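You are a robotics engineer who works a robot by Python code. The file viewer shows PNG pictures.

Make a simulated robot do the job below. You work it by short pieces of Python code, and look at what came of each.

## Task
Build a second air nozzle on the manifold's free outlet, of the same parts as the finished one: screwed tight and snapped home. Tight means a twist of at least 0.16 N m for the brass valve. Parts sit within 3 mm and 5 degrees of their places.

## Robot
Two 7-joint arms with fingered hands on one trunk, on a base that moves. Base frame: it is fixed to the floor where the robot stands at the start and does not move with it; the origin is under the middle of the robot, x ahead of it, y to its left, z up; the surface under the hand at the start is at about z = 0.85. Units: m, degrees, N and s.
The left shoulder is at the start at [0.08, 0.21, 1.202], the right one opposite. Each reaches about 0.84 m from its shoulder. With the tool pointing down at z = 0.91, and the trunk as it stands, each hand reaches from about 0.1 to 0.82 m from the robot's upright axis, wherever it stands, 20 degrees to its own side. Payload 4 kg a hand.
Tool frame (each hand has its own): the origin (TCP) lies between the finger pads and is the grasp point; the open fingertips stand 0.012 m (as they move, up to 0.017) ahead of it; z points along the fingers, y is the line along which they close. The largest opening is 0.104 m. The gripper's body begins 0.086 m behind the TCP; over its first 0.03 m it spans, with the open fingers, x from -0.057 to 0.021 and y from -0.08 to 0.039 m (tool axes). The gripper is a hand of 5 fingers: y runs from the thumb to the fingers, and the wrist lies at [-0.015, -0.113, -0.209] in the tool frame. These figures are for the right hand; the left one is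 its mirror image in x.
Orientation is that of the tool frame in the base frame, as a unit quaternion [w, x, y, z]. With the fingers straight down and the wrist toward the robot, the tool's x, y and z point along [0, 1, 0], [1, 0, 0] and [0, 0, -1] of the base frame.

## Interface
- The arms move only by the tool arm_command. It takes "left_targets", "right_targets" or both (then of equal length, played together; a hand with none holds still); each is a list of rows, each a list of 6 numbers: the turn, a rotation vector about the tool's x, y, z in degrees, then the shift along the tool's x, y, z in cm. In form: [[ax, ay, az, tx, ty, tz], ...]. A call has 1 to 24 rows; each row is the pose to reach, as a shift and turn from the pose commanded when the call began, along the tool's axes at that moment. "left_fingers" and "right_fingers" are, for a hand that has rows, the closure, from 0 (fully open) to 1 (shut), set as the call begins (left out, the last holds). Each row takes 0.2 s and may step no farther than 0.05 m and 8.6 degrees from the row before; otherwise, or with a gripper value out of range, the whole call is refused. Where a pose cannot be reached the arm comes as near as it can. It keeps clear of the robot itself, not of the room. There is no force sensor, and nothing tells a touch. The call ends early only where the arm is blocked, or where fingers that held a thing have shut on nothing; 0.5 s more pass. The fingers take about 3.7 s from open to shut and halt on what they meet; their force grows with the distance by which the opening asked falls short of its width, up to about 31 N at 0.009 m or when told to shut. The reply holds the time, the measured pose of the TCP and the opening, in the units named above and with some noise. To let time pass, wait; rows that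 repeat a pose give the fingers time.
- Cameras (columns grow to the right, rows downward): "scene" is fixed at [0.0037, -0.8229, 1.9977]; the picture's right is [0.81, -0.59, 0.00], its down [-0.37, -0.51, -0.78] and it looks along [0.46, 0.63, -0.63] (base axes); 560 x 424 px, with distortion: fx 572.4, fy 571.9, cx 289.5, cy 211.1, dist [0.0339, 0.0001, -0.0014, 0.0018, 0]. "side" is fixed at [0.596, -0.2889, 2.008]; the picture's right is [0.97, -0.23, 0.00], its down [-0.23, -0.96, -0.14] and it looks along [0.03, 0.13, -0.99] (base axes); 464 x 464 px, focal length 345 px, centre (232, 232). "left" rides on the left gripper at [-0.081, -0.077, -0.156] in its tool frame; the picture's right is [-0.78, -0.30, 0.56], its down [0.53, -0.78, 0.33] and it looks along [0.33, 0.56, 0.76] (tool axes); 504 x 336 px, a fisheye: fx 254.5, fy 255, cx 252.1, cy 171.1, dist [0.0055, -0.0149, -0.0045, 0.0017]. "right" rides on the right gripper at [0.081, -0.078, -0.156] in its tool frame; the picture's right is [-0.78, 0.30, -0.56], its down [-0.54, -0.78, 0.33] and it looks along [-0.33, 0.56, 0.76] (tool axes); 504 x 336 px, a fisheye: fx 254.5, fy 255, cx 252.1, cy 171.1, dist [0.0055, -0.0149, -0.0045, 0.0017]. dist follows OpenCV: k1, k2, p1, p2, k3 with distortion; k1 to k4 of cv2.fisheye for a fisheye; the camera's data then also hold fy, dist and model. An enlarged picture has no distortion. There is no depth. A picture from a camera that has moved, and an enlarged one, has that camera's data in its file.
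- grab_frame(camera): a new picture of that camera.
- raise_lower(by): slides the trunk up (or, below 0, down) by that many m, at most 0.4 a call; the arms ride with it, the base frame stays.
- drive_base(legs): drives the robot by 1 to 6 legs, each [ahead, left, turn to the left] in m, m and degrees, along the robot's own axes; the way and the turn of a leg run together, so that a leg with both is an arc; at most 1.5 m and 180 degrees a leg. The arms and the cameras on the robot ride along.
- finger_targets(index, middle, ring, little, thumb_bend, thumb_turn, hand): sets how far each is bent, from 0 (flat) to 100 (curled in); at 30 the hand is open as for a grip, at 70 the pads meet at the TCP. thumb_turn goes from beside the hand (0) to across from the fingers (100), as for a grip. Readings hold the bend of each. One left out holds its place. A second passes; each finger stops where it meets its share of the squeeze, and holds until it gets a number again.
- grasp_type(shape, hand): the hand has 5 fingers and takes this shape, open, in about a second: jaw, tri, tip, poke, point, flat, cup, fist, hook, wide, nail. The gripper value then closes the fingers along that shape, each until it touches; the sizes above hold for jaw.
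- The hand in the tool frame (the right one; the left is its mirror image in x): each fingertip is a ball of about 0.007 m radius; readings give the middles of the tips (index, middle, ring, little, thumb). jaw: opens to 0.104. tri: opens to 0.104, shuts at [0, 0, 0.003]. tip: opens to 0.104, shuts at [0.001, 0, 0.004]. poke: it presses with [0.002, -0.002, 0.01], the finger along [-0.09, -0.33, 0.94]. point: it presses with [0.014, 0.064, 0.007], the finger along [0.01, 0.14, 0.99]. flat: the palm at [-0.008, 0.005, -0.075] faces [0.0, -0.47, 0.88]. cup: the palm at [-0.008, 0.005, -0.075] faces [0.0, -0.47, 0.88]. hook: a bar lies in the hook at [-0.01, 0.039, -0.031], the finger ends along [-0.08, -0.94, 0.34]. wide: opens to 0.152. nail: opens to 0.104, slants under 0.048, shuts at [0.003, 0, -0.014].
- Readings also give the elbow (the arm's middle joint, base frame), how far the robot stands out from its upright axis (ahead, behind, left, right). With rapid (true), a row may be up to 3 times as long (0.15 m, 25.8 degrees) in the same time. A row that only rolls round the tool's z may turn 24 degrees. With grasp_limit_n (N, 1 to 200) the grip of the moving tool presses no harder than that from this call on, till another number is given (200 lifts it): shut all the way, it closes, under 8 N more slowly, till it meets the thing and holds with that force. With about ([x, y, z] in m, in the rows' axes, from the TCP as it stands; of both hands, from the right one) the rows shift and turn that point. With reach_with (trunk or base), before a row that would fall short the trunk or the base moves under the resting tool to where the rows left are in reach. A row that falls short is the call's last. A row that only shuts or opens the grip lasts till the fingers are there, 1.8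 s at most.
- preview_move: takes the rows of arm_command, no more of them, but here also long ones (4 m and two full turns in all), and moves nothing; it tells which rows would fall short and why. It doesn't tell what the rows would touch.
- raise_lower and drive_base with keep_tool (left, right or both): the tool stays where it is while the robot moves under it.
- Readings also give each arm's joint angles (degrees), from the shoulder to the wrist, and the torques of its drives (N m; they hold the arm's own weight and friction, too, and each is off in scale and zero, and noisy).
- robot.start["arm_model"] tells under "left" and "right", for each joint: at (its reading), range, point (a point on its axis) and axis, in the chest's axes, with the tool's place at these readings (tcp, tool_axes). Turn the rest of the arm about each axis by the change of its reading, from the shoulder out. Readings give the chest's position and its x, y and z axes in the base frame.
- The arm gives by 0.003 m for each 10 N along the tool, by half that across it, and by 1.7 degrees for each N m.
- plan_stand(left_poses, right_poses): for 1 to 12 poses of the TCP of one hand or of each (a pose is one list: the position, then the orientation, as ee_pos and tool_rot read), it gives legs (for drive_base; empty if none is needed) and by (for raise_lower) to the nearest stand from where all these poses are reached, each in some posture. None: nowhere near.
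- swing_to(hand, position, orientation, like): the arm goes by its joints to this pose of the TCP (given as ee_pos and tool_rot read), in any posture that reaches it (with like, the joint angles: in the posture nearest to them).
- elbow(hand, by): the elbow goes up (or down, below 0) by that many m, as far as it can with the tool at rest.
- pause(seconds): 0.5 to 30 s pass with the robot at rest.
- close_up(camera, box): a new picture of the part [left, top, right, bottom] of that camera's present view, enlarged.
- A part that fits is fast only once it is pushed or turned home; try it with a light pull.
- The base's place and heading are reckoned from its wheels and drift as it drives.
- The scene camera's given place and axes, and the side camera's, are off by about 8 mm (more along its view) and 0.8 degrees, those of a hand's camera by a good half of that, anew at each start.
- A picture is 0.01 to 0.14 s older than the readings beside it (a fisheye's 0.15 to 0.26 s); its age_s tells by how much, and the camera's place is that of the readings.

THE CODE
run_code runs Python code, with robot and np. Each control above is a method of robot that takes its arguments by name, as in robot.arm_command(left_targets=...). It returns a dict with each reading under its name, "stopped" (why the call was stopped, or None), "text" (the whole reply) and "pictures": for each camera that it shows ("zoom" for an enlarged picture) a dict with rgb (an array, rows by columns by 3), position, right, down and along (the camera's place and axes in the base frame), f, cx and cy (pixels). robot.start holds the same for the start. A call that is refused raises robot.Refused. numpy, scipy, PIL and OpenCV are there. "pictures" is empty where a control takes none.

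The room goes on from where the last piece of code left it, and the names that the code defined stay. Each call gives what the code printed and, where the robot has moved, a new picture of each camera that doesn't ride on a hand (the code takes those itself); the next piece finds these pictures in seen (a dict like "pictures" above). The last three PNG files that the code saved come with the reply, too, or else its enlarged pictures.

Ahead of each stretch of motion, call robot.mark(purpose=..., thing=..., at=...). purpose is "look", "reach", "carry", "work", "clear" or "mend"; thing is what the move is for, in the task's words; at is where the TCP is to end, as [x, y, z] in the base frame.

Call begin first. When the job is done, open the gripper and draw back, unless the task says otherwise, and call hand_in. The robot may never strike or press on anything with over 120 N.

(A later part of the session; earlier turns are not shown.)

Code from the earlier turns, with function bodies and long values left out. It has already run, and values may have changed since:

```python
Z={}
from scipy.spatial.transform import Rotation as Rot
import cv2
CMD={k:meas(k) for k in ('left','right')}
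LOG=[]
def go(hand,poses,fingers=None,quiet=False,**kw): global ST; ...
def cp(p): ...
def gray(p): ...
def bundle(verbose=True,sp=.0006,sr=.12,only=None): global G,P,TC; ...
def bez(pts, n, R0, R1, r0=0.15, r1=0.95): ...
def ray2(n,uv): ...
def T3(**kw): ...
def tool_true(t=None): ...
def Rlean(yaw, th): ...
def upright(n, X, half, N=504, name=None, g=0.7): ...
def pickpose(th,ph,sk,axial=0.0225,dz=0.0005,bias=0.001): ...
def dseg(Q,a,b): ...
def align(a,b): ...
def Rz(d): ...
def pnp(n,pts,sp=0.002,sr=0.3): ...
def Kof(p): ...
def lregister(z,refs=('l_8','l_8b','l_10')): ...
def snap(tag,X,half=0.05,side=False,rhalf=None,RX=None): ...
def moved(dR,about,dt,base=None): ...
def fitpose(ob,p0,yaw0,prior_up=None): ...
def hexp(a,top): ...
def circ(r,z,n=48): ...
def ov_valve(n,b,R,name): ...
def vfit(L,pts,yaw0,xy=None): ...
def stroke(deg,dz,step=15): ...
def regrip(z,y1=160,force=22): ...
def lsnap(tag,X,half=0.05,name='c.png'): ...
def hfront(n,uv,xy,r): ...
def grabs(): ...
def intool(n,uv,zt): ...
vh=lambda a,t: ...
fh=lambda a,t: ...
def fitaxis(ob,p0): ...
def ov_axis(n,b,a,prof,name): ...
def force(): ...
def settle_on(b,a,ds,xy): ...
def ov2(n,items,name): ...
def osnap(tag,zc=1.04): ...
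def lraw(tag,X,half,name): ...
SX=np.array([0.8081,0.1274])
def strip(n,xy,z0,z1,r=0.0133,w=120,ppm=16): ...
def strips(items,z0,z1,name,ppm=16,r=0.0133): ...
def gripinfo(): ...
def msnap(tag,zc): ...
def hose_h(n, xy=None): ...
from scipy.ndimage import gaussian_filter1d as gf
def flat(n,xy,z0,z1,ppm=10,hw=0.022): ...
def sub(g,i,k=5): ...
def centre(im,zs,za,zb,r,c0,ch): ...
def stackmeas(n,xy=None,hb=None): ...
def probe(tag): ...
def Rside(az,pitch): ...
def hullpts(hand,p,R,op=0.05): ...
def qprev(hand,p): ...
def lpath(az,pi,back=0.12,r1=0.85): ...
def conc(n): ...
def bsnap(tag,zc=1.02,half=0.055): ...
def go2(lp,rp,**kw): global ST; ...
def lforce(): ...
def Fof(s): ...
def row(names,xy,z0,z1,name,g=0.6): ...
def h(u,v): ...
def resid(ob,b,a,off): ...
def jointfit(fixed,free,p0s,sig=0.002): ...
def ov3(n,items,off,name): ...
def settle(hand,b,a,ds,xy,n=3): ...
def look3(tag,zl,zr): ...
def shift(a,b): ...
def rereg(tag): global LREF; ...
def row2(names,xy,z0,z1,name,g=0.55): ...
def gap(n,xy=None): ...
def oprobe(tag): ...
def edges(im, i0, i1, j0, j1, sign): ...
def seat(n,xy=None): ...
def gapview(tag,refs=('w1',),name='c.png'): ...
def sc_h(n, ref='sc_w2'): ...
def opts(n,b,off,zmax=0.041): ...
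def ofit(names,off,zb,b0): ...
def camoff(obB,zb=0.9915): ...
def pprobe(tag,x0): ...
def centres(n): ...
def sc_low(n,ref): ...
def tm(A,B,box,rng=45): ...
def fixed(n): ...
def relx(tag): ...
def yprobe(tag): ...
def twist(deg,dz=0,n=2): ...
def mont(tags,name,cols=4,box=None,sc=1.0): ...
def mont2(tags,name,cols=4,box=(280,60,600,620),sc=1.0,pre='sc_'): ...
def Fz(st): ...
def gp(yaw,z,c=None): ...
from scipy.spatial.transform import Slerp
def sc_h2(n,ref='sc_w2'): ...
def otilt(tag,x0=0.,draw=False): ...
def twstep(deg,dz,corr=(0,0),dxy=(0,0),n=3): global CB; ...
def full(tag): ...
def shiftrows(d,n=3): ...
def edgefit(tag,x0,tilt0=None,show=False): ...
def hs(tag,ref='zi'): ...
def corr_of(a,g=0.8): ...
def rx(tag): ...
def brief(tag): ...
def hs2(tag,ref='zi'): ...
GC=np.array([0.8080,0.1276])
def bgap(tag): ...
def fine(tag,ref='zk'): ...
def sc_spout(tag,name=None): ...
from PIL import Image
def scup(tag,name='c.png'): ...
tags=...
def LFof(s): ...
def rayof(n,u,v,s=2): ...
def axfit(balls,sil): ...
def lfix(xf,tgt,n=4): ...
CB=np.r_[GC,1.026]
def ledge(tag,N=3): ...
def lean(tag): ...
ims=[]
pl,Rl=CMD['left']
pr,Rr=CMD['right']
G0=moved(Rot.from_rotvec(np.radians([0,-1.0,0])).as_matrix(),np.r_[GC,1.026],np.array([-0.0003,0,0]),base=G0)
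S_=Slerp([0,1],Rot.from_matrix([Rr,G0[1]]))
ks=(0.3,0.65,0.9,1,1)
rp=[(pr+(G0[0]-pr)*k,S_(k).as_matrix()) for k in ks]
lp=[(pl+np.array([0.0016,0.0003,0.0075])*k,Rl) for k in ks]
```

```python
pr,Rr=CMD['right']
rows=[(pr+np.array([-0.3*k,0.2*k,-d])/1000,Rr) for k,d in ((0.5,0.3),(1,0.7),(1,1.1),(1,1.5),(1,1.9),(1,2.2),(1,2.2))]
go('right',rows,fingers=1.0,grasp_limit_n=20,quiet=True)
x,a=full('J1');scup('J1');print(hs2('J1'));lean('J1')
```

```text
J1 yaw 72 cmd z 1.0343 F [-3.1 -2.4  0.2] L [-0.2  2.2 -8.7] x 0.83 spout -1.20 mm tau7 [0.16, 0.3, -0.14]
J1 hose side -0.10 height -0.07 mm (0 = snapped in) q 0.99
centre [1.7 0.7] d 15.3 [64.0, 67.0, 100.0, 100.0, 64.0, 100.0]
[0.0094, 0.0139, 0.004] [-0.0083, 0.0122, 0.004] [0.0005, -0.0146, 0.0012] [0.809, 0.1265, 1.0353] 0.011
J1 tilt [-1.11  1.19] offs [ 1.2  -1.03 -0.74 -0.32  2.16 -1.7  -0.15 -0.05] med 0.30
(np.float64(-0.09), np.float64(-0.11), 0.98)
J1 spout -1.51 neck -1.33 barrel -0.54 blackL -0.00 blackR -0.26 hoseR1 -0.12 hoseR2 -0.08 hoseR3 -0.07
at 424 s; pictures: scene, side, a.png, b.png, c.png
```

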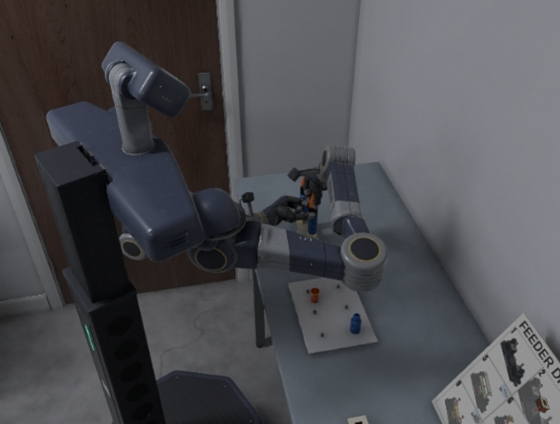

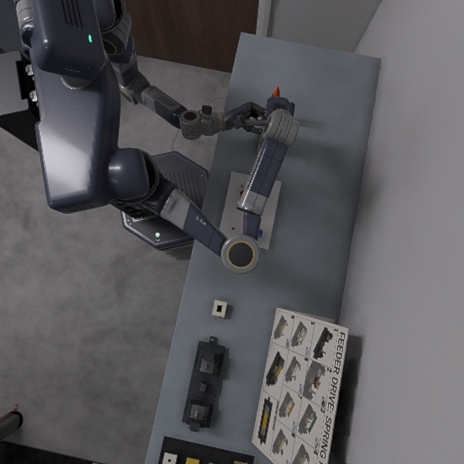

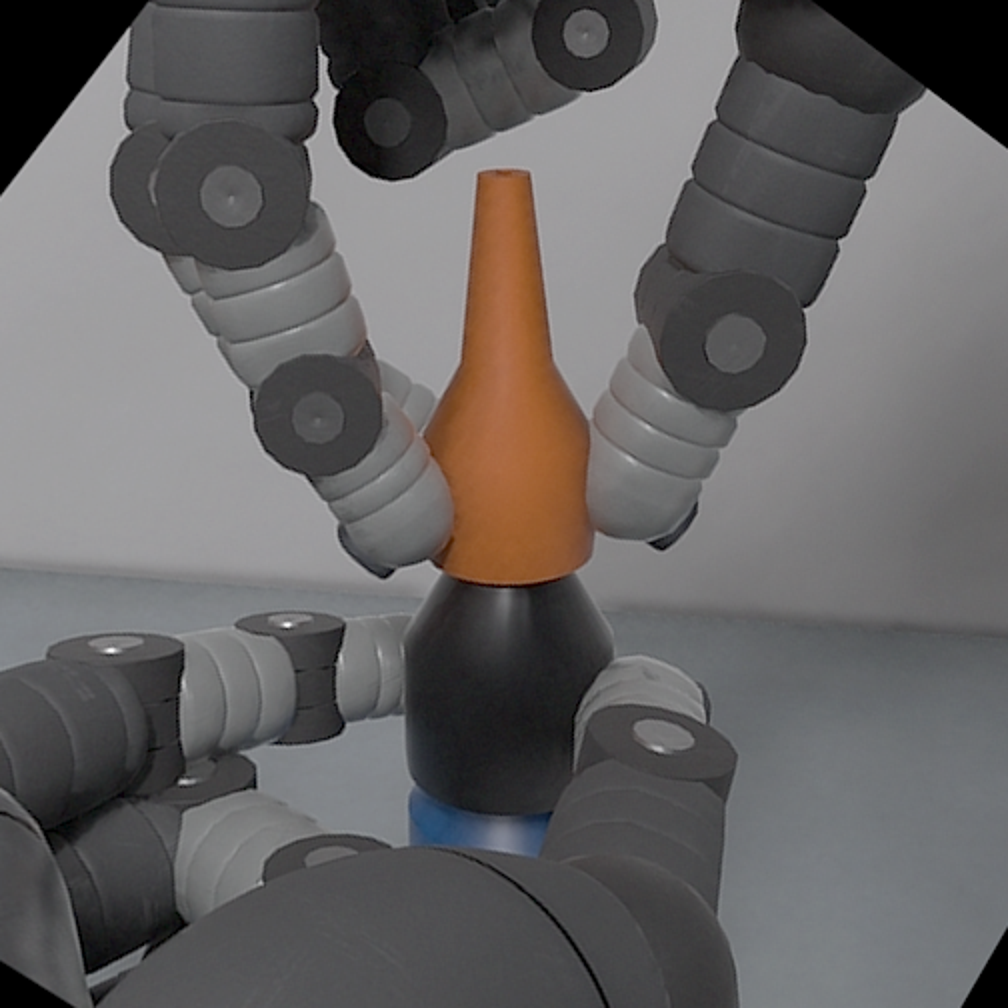

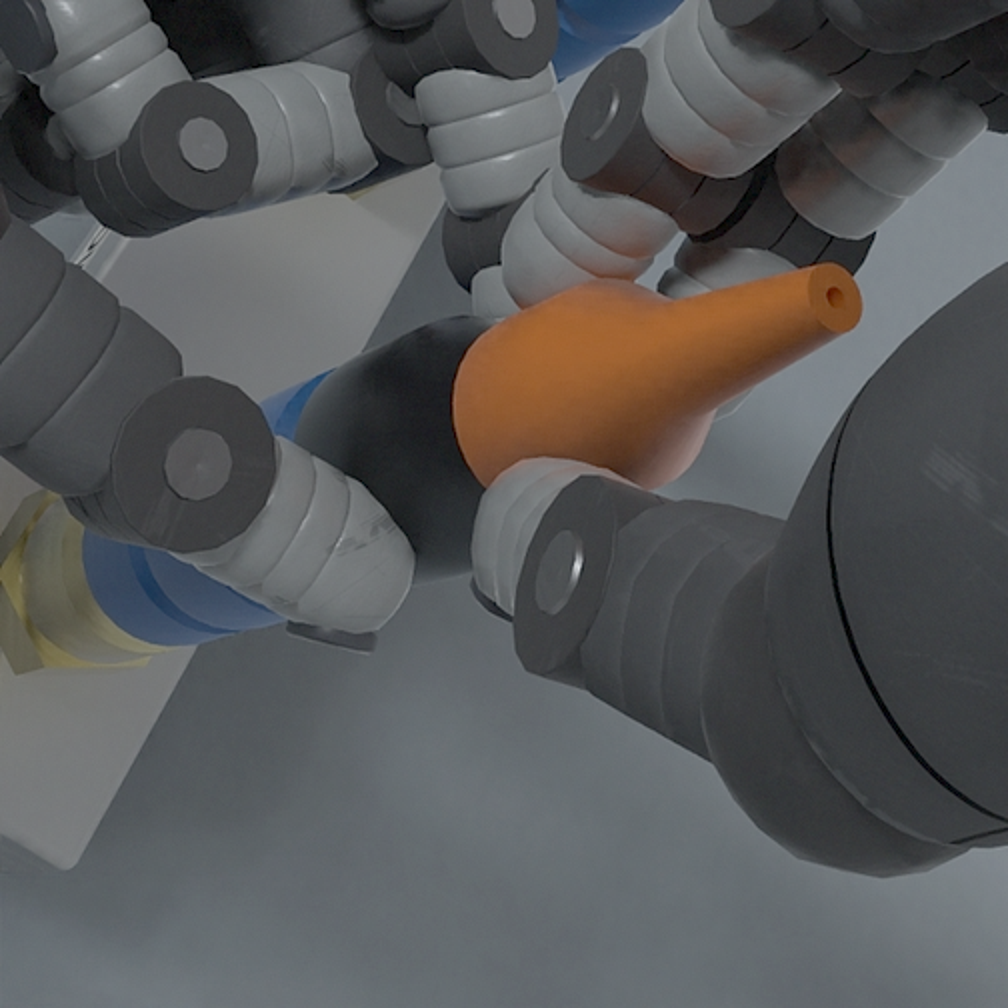

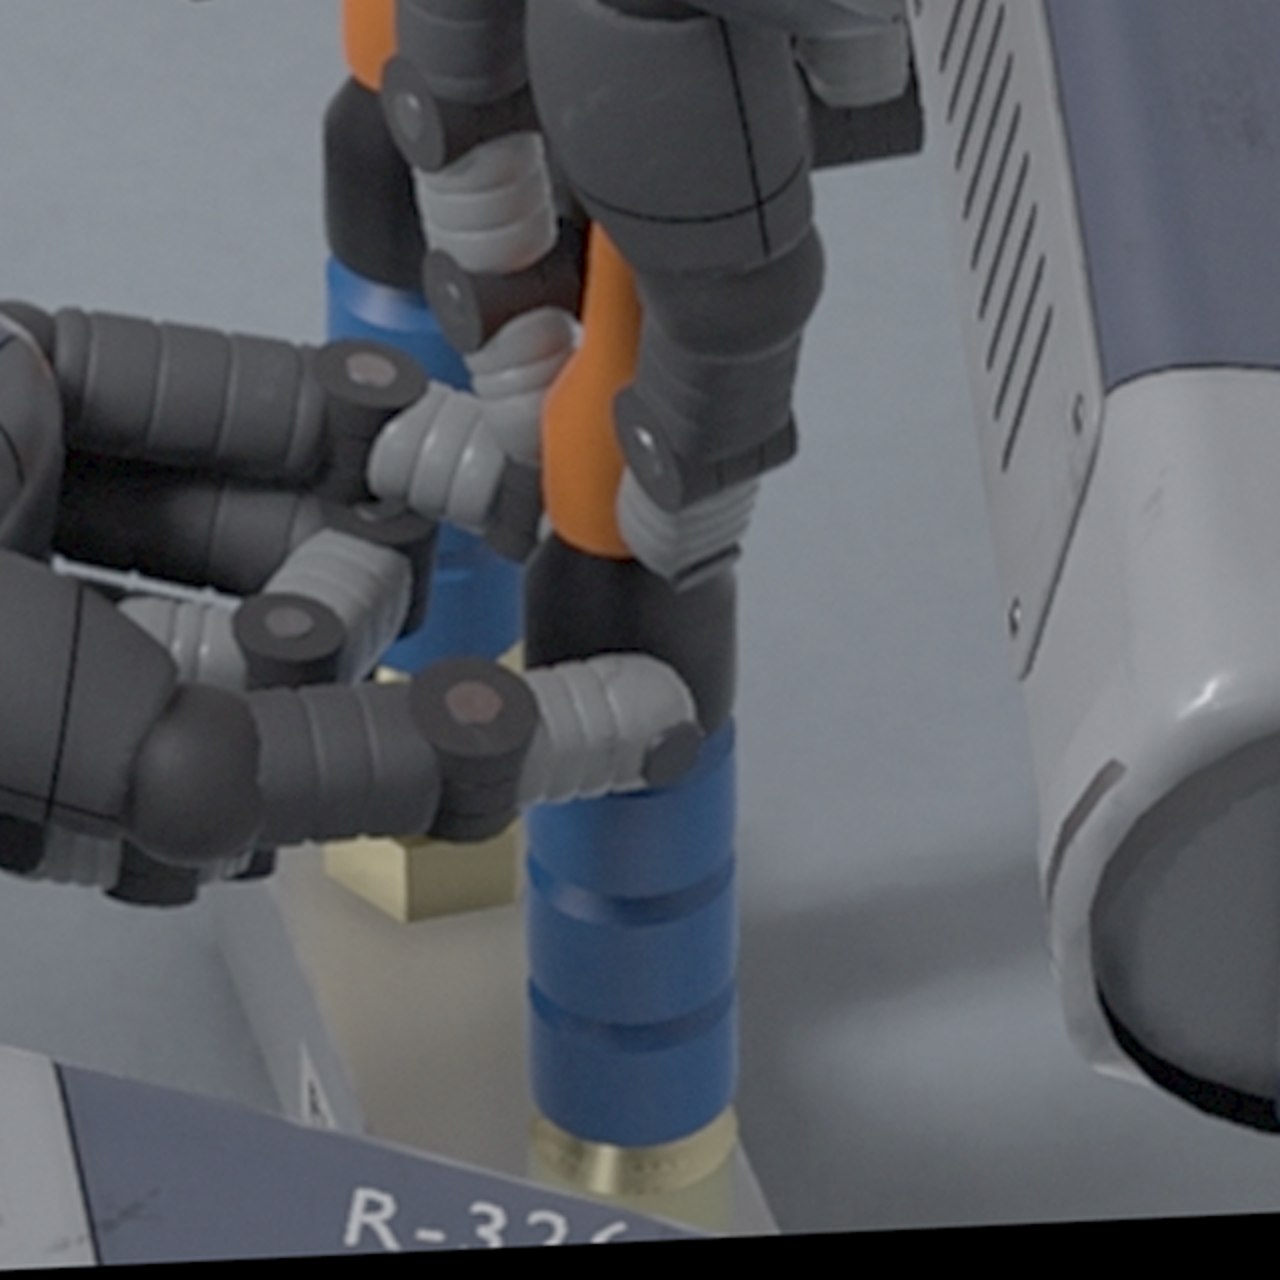

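```python
def scrim(tag):
    q=upright('sc_'+tag,np.r_[SX,1.0],0.08,N=640,name=None);I=np.asarray(q['rgb']).astype(float);O=I[...,0]-I[...,2]
    out=[]
    for xx in (280,288,296,304):
        g=-gf(O[:,xx-1:xx+2].mean(1),1.0,order=1);i=255+g[255:300].argmax();out.append(sub(g,i))
    L=I.mean(2);sh=[]
    for xx in (268,271,274):
        g=-gf(L[:,xx],1.0,order=1);i=268+g[268:300].argmax();sh.append(sub(g,i))
    return np.array(out),np.array(sh)
r0,s0=scrim('m3');ims=[]
for tag in ('m3','zk','zi','zh','zg','z1','z2','A3','A7','D3','D4','E1','G1','G2','H1','H2','H3','H4','H5','J0','J1'):
    r,s=scrim(tag);print(tag,'rim',(-1.0+(r0-r)/3.15).round(2),'shoulder',((s0-s)/3.15).round(2))
for tag in ('m3','E1','zh','H2','H4','J0'):
    q=upright('sc_'+tag,np.r_[SX,1.0],0.08,N=640,name=None);I=np.asarray(q['rgb']).astype(float)
    J=cv2.resize((255*(I/255)**0.6).astype('uint8')[170:480,255:380],None,fx=2.5,fy=2.5,interpolation=cv2.INTER_CUBIC)
    for yy in (285,): J[int((yy-170+.5)*2.5),::4]=[0,255,0]
    cv2.putText(J,tag,(5,25),0,0.8,(255,255,0),2);ims.append(J)
Image.fromarray(np.hstack(ims)).save('a.png')
```

```text
m3 rim [-1. -1. -1. -1.] shoulder [0. 0. 0.]
zk rim [-0.63 -0.58 -0.62 -0.69] shoulder [0.22 0.42 0.46]
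zi rim [-0.46 -0.35  6.53 -0.27] shoulder [2.81 1.16 0.65]
zh rim [0.85 0.87 0.75 8.  ] shoulder [2.68 1.06 0.58]
zg rim [0.63 0.42 0.39 0.04] shoulder [ 2.08  0.43 -0.97]
z1 rim [ 1.13  0.11 -0.1  -0.44] shoulder [-2.65  0.49 -1.22]
z2 rim [0.35 0.35 0.3  0.24] shoulder [3.14 1.44 0.26]
A3 rim [1.21 1.05 4.36 5.41] shoulder [2.57 1.02 0.69]
A7 rim [0.59 0.65 4.48 4.35] shoulder [2.41 0.91 0.64]
D3 rim [-0.68 -0.28 -0.05  0.08] shoulder [1.08 1.1  0.57]
D4 rim [-0.07 -0.07 -0.02 -0.08] shoulder [0.27 0.44 0.49]
E1 rim [-0.04 -0.1  -0.07 -0.14] shoulder [0.2  0.41 0.47]
G1 rim [-0.18 -0.05  0.15  0.01] shoulder [0.55 0.6  0.62]
G2 rim [0.96 1.04 1.05 0.89] shoulder [2.79 1.25 0.75]
H1 rim [4.5  3.74 3.63 3.59] shoulder [0.2  0.41 0.43]
H2 rim [1.59 1.44 1.4  5.92] shoulder [0.48 0.54 0.56]
H3 rim [-1.53 -0.89  4.83  5.24] shoulder [ 1.11  0.93 -0.24]
H4 rim [-1.73 -1.25 -0.9  -0.6 ] shoulder [ 0.74  0.72 -0.6 ]
H5 rim [0.56 0.73 0.88 0.88] shoulder [1.43 0.67 0.8 ]
J0 rim [0.62 0.83 0.9  0.94] shoulder [1.69 0.76 0.91]
J1 rim [0.63 0.84 0.9  0.98] shoulder [-1.16  0.8   0.67]
at 424 s; pictures: a.png
```

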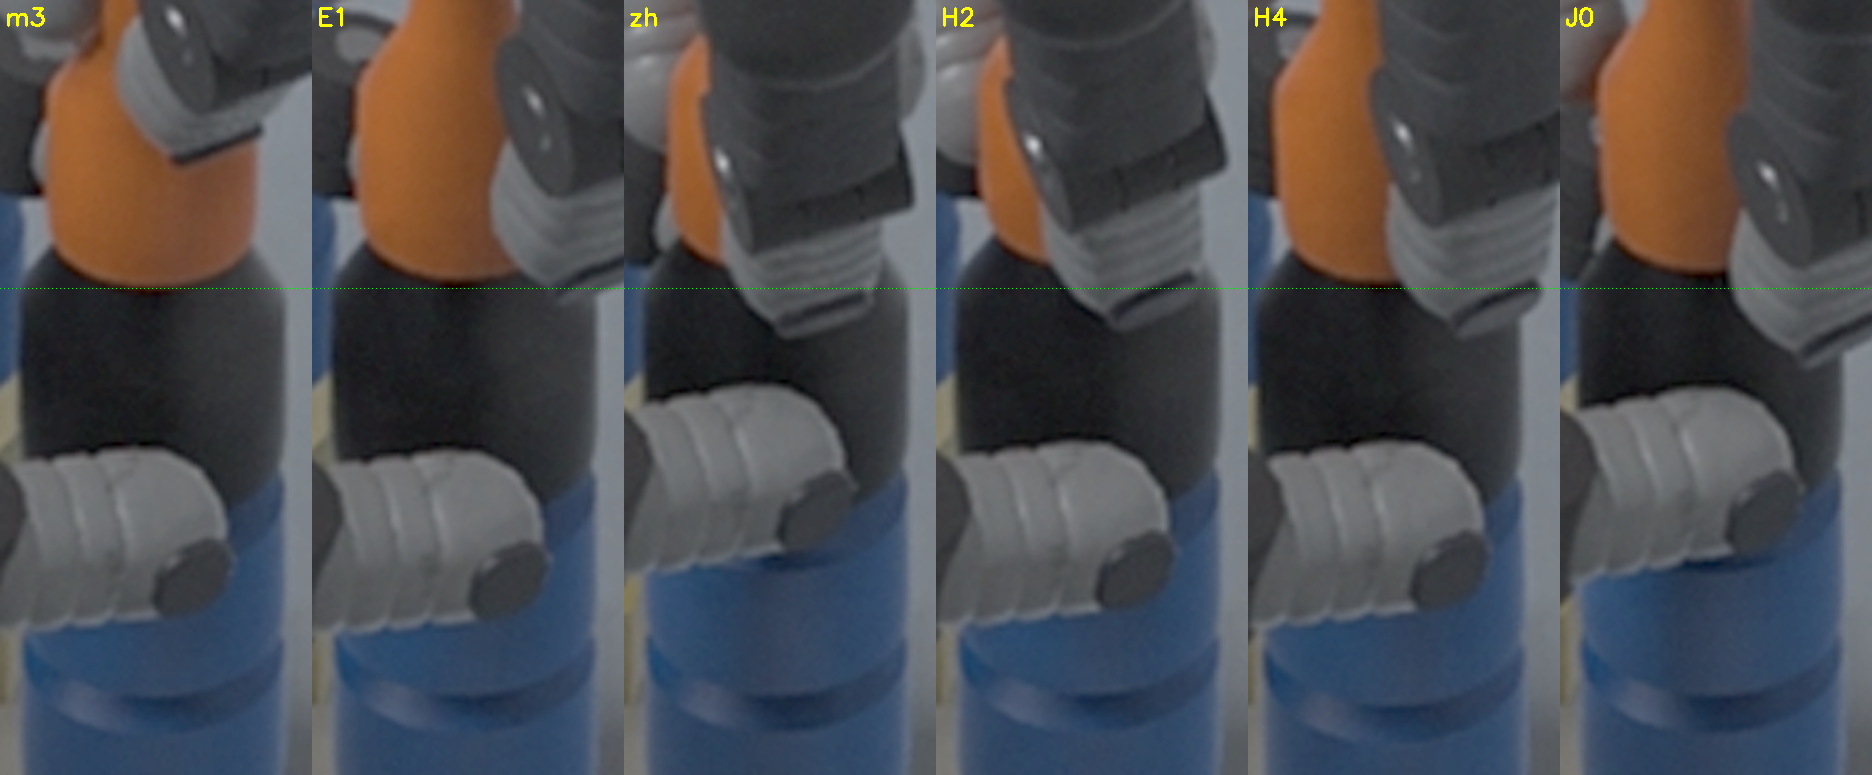

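```python
rv=np.radians([2.2,0.3,0])
rows=[moved(Rot.from_rotvec(rv).as_matrix(),CB,np.array([0.0003,0.0003,-0.012]))]*3
robot.mark(purpose='work',thing='orange nozzle tip',at=[float(v) for v in rows[-1][0]])
go('right',rows,quiet=True)
x,a=full('J2');scup('J2');print(hs2('J2'));lean('J2')
def scx(tag):
    r,s=scrim(tag);print(tag,'rim',(-1.5+(r0-r)/3.15).round(2),'shoulder',((s0-s)/3.15-0.42).round(2))
scx('J1');scx('J2')
```

```text
J2 yaw 72 cmd z 1.0223 F [ -1.7  -1.4 -13.7] L [-0.6  2.1 -8.7] x -1.35 spout -0.71 mm tau7 [-0.66, -0.9, -0.32]
J2 hose side -0.10 height -0.09 mm (0 = snapped in) q 0.99
centre [ 2.2 -0. ] d 14.6 [66.0, 67.0, 100.0, 100.0, 64.0, 100.0]
[0.0089, 0.013, 0.0038] [-0.008, 0.0105, 0.0026] [-0.0004, -0.0144, 0.0019] [0.8079, 0.1277, 1.0296] 0.0118
J2 tilt [0.49 0.  ] offs [ 1.56 -0.82 -0.93  0.42  2.88 -1.97 -0.12 -0.01] med 0.33
(np.float64(-0.09), np.float64(-0.11), 0.98)
J2 spout -0.84 neck -0.39 barrel -0.52 blackL -0.08 blackR -0.27 hoseR1 -0.19 hoseR2 -0.06 hoseR3 -0.03
J1 rim [0.13 0.34 0.4  0.48] shoulder [-1.58  0.38  0.25]
J2 rim [-1.86 -1.78 -1.62 -1.62] shoulder [ 1.49  0.4  -0.22]
at 425 s; pictures: scene, side, a.png, b.png, c.png
```

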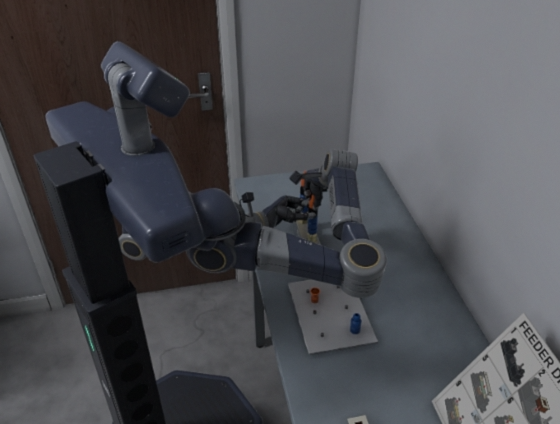

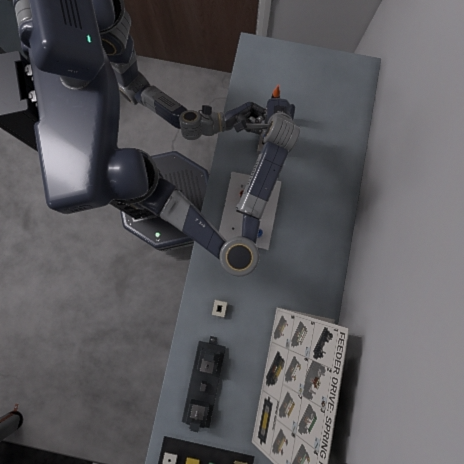

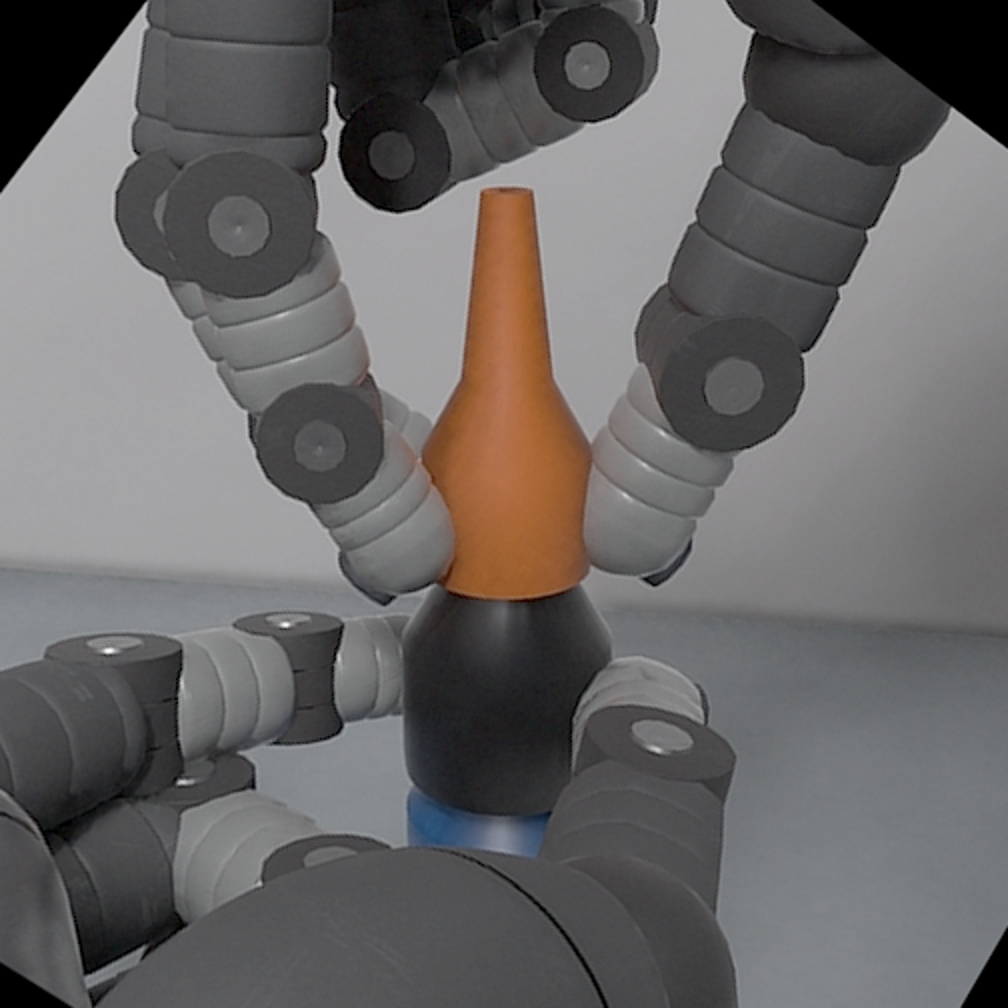

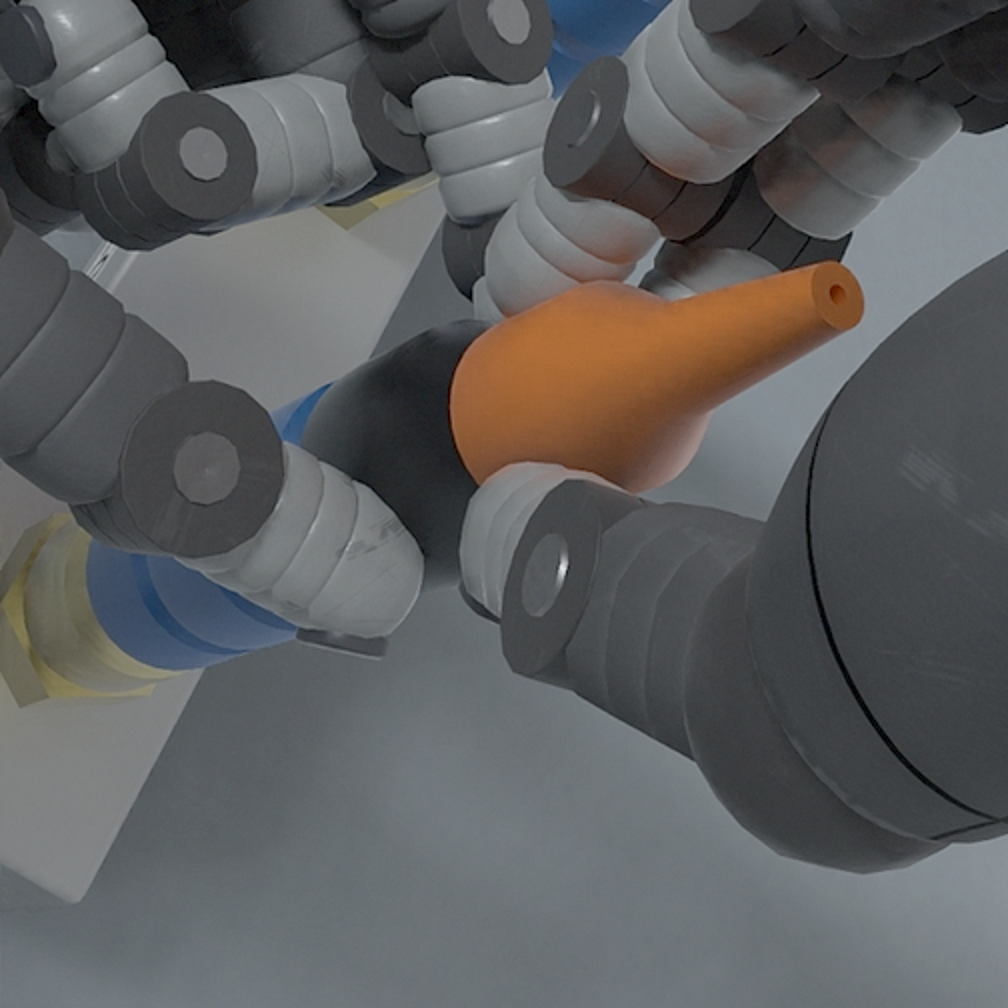

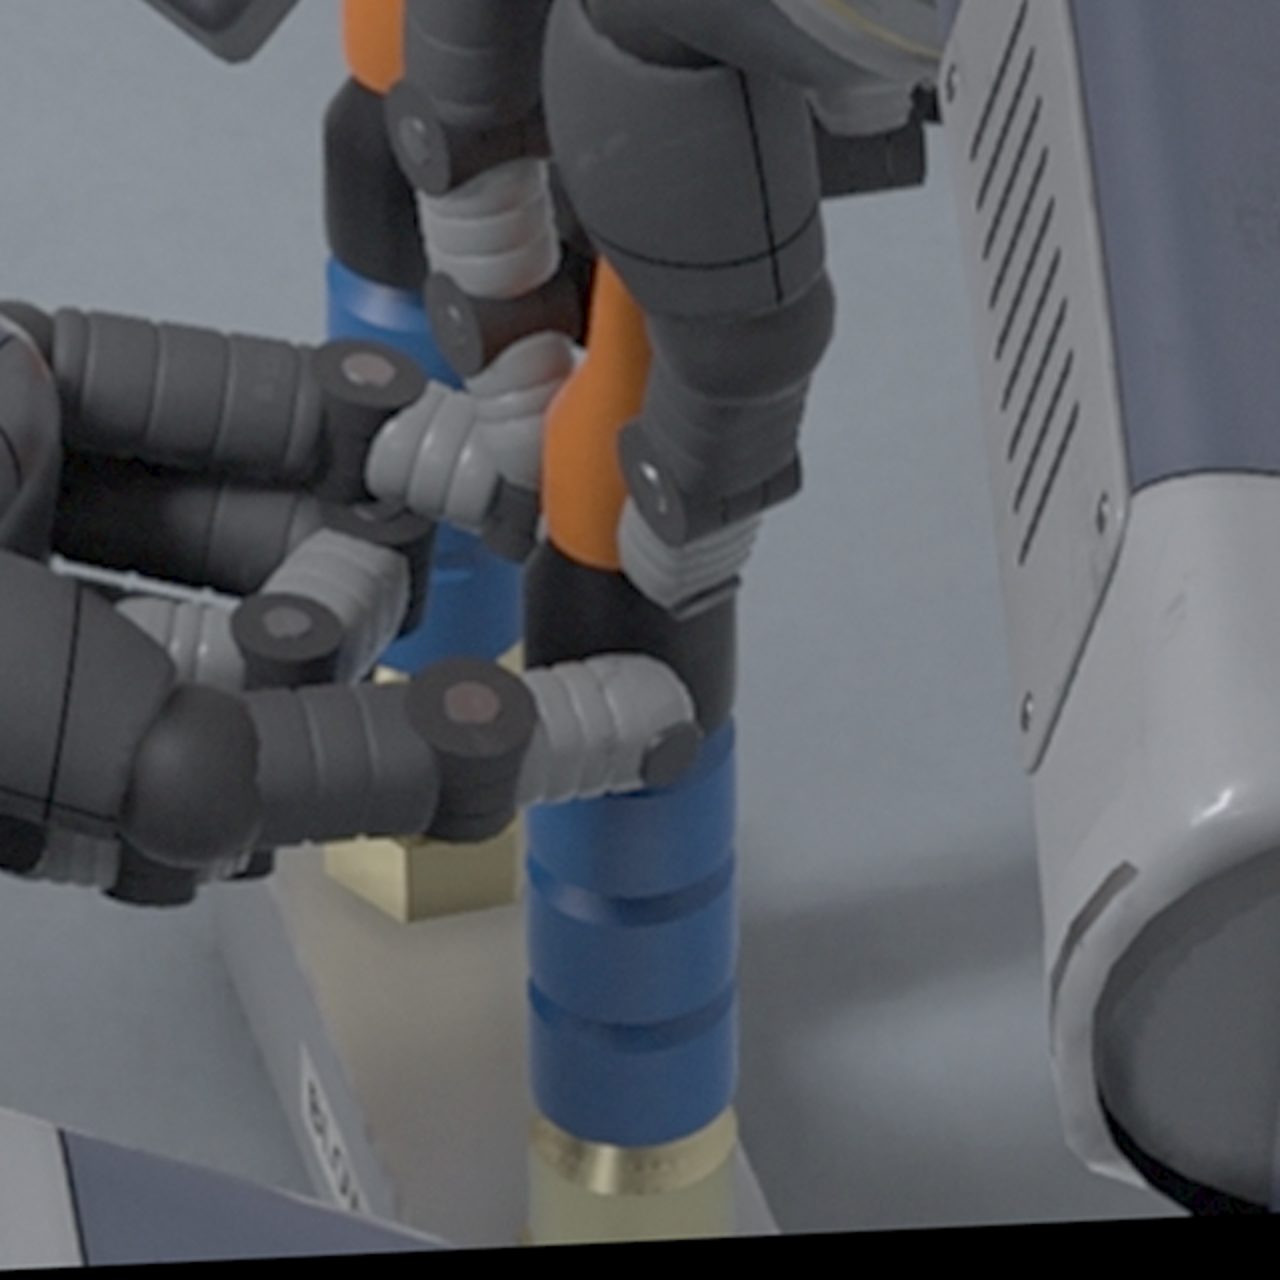

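```python
pl,Rl=CMD['left'];CB=np.r_[GC,1.026];print(CMD['right'][0])
rv=np.radians([-1.2,0.8,0])
seq=((0,0.5,5),(1,1,10),(7,1,13.5),(14,1,16),(20,1,19),(23,1,24),(20,1,30),(14,1,34.5),(8,1,34.5),(3,1,30),(0,1,25),(0,1,22),(0,1,22))
rp=[moved((Rot.from_euler('z',a_,degrees=True)*Rot.from_rotvec(rv*k)).as_matrix(),CB,np.array([0,0,d/1000])) for a_,k,d in seq]
print(qprev('right',rp))
robot.mark(purpose='mend',thing='orange nozzle tip',at=[float(v) for v in rp[-1][0]])
go('right',rp,quiet=True)
x,a=full('J3');scup('J3');print(hs2('J3'));lean('J3')
```

```text
[0.807  0.1266 1.0223]
every row is in reach
J3 yaw 72 cmd z 1.0443 F [-2.4 -1.7  3.7] L [-0.4  2.1 -7.2] x 12.61 spout -1.63 mm tau7 [0.32, 0.91, -0.13]
J3 hose side -0.07 height -0.04 mm (0 = snapped in) q 0.99
centre [1.4 0.3] d 14.8 [65.0, 66.0, 100.0, 100.0, 64.0, 100.0]
[0.0089, 0.013, 0.0038] [-0.0072, 0.0123, 0.0034] [-0.0004, -0.0144, 0.0019] [0.8071, 0.1276, 1.0436] 0.0103
J3 tilt [1.87 2.05] offs [-2.33  0.15 -1.68 -1.1   2.27 -4.96 -0.21 -0.02] med 0.36
(np.float64(-0.09), np.float64(-0.11), 0.97)
J3 spout -2.67 neck -5.79 barrel 0.55 blackL -0.02 blackR -0.24 hoseR1 -0.09 hoseR2 -0.07 hoseR3 0.02
at 428 s; pictures: scene, side, a.png, b.png, c.png
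```

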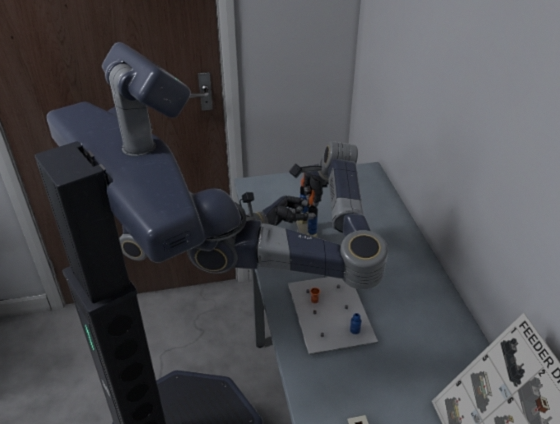

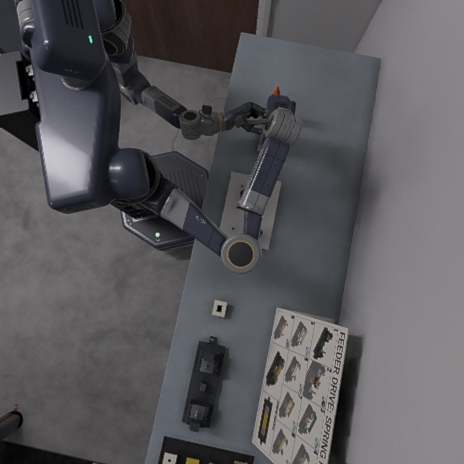

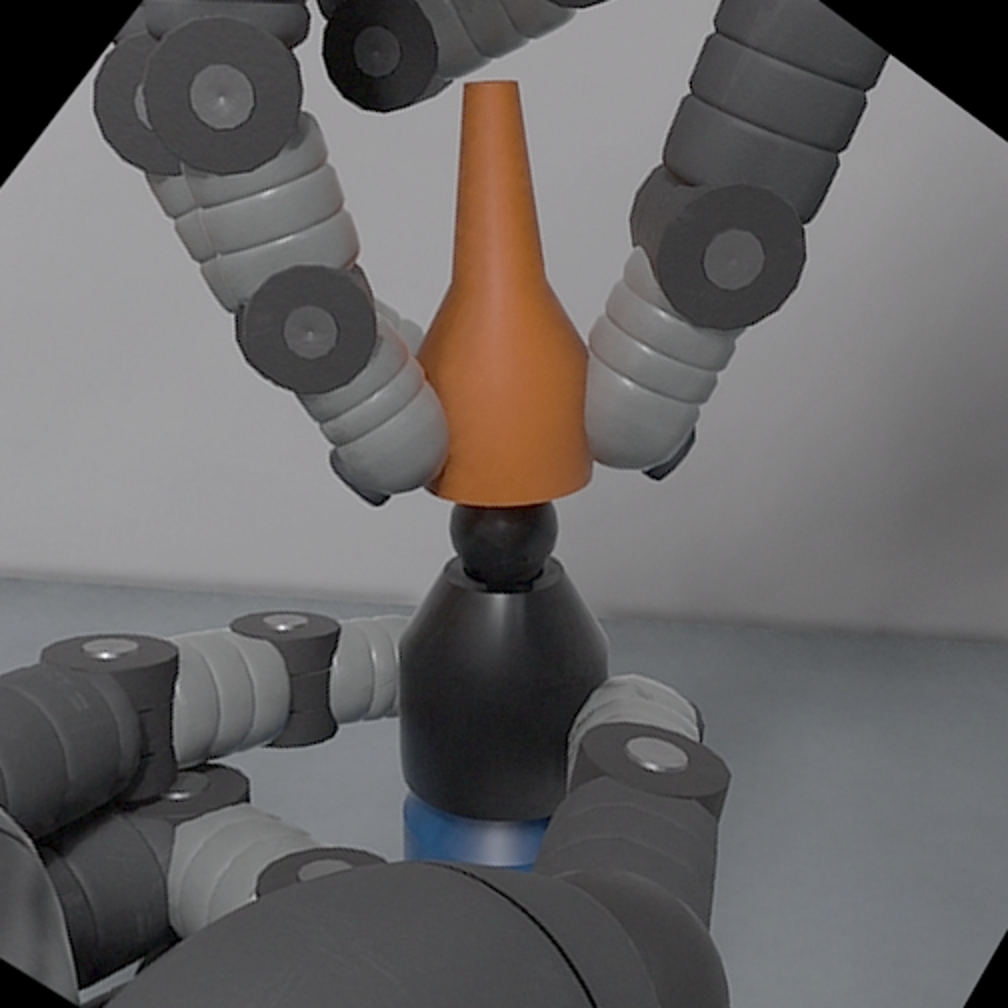

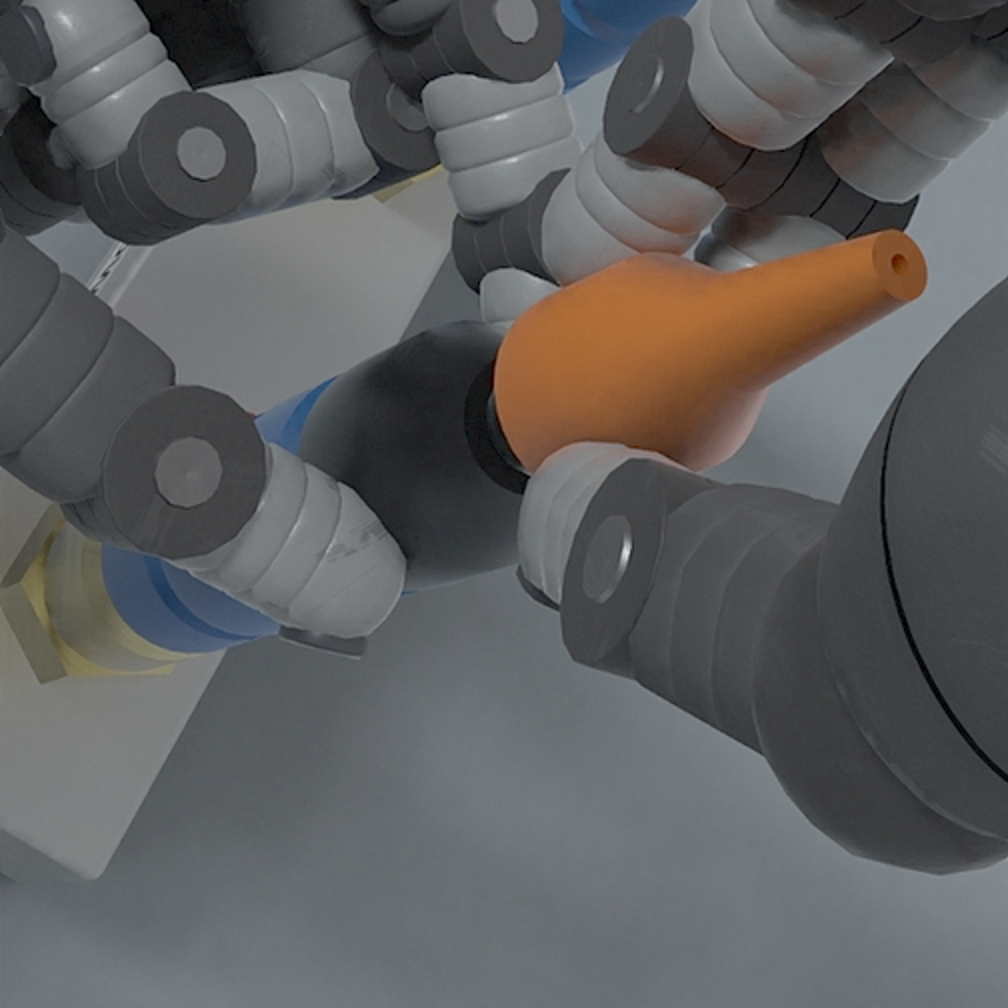

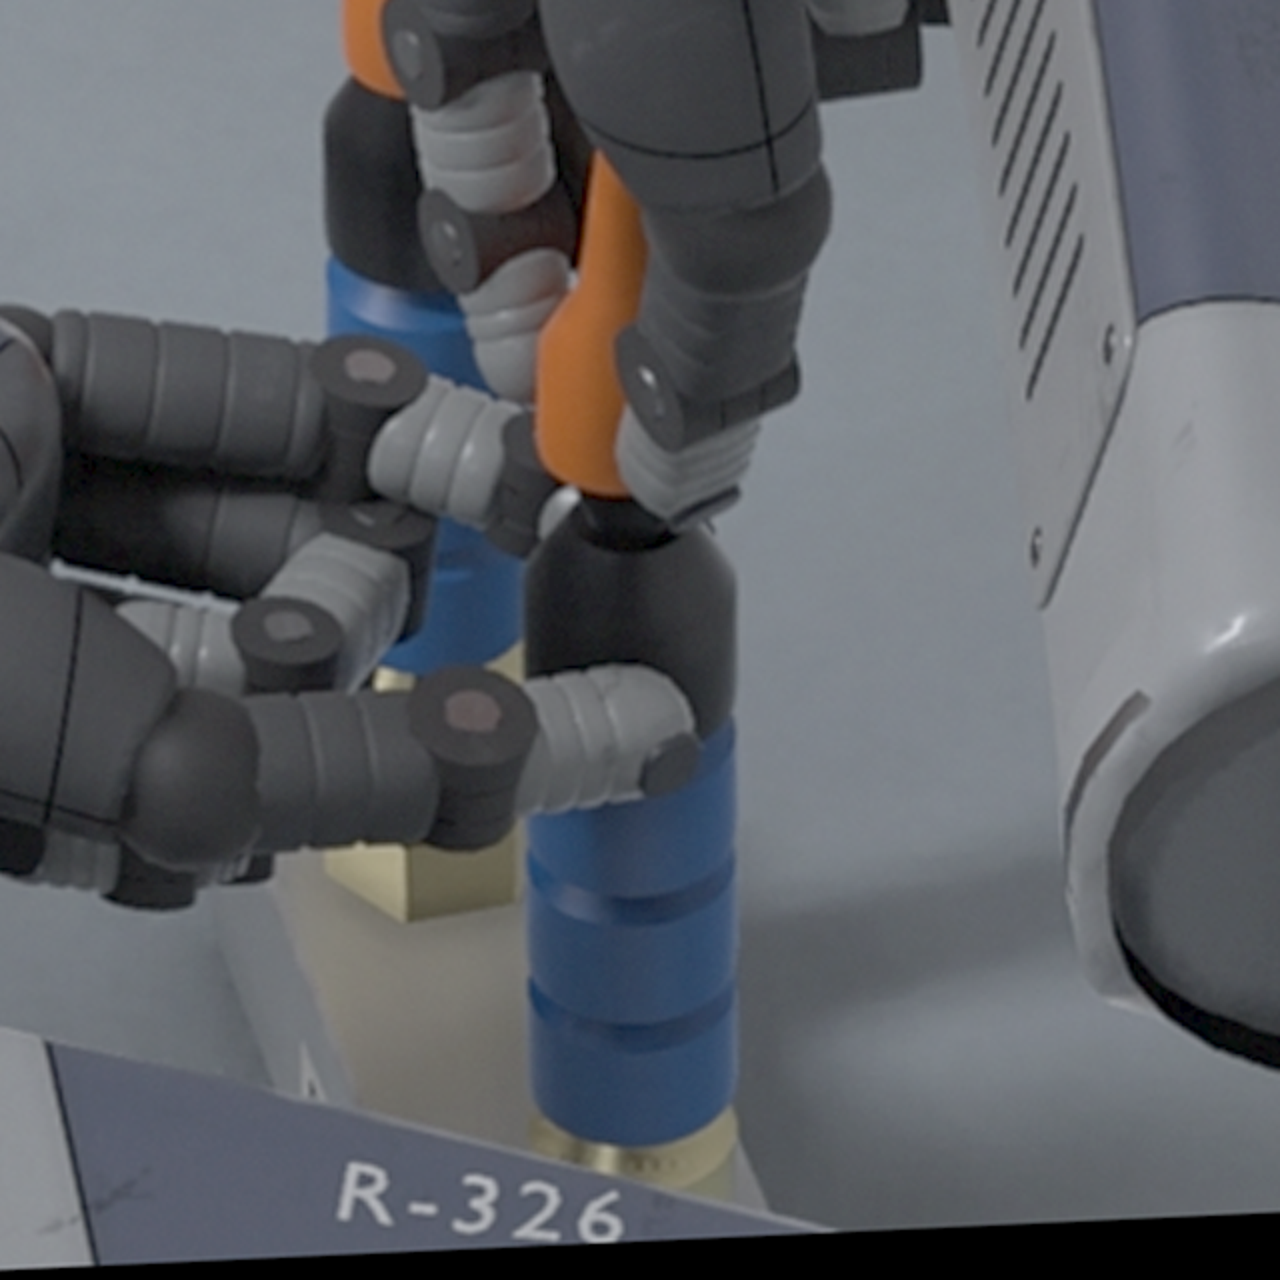

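```python
A_=np.r_[GC[0]-0.0016,GC[1],1.0325];rv=np.radians([2.5,-2.3,0])
rows=[moved(Rot.from_rotvec(rv*k).as_matrix(),A_,np.array([0.0014*k,0,dz/1000])) for k,dz in ((0.55,-1),(1,-2.7),(1,-4.5),(1,-4.5))]
robot.mark(purpose='carry',thing='orange nozzle tip',at=[float(v) for v in rows[-1][0]])
go('right',rows,quiet=True)
x,a=full('J4');scup('J4');print(hs2('J4'));scx('J4')
```

```text
J4 yaw 72 cmd z 1.0397 F [-4.6 -2.7  0.7] L [ 0.1  2.8 -7.2] x 8.40 spout 0.62 mm tau7 [0.32, 0.2, -0.02]
J4 hose side -0.08 height -0.16 mm (0 = snapped in) q 0.99
centre [1.4 0.7] d 14.5 [65.0, 66.0, 100.0, 100.0, 64.0, 100.0]
[0.0089, 0.013, 0.0038] [-0.0072, 0.0123, 0.0034] [0.0014, -0.0138, 0.0015] [0.8091, 0.1263, 1.0402] 0.0104
J4 tilt [-0.71 -0.69] offs [-0.03 -0.19 -2.14  0.34  2.92 -2.09 -0.22 -0.04] med 0.35
(np.float64(-0.09), np.float64(-0.22), 0.97)
J4 rim [-2.12  6.46  6.59  6.51] shoulder [-1.7   0.59  0.17]
at 428 s; pictures: scene, side, a.png, b.png, c.png
```

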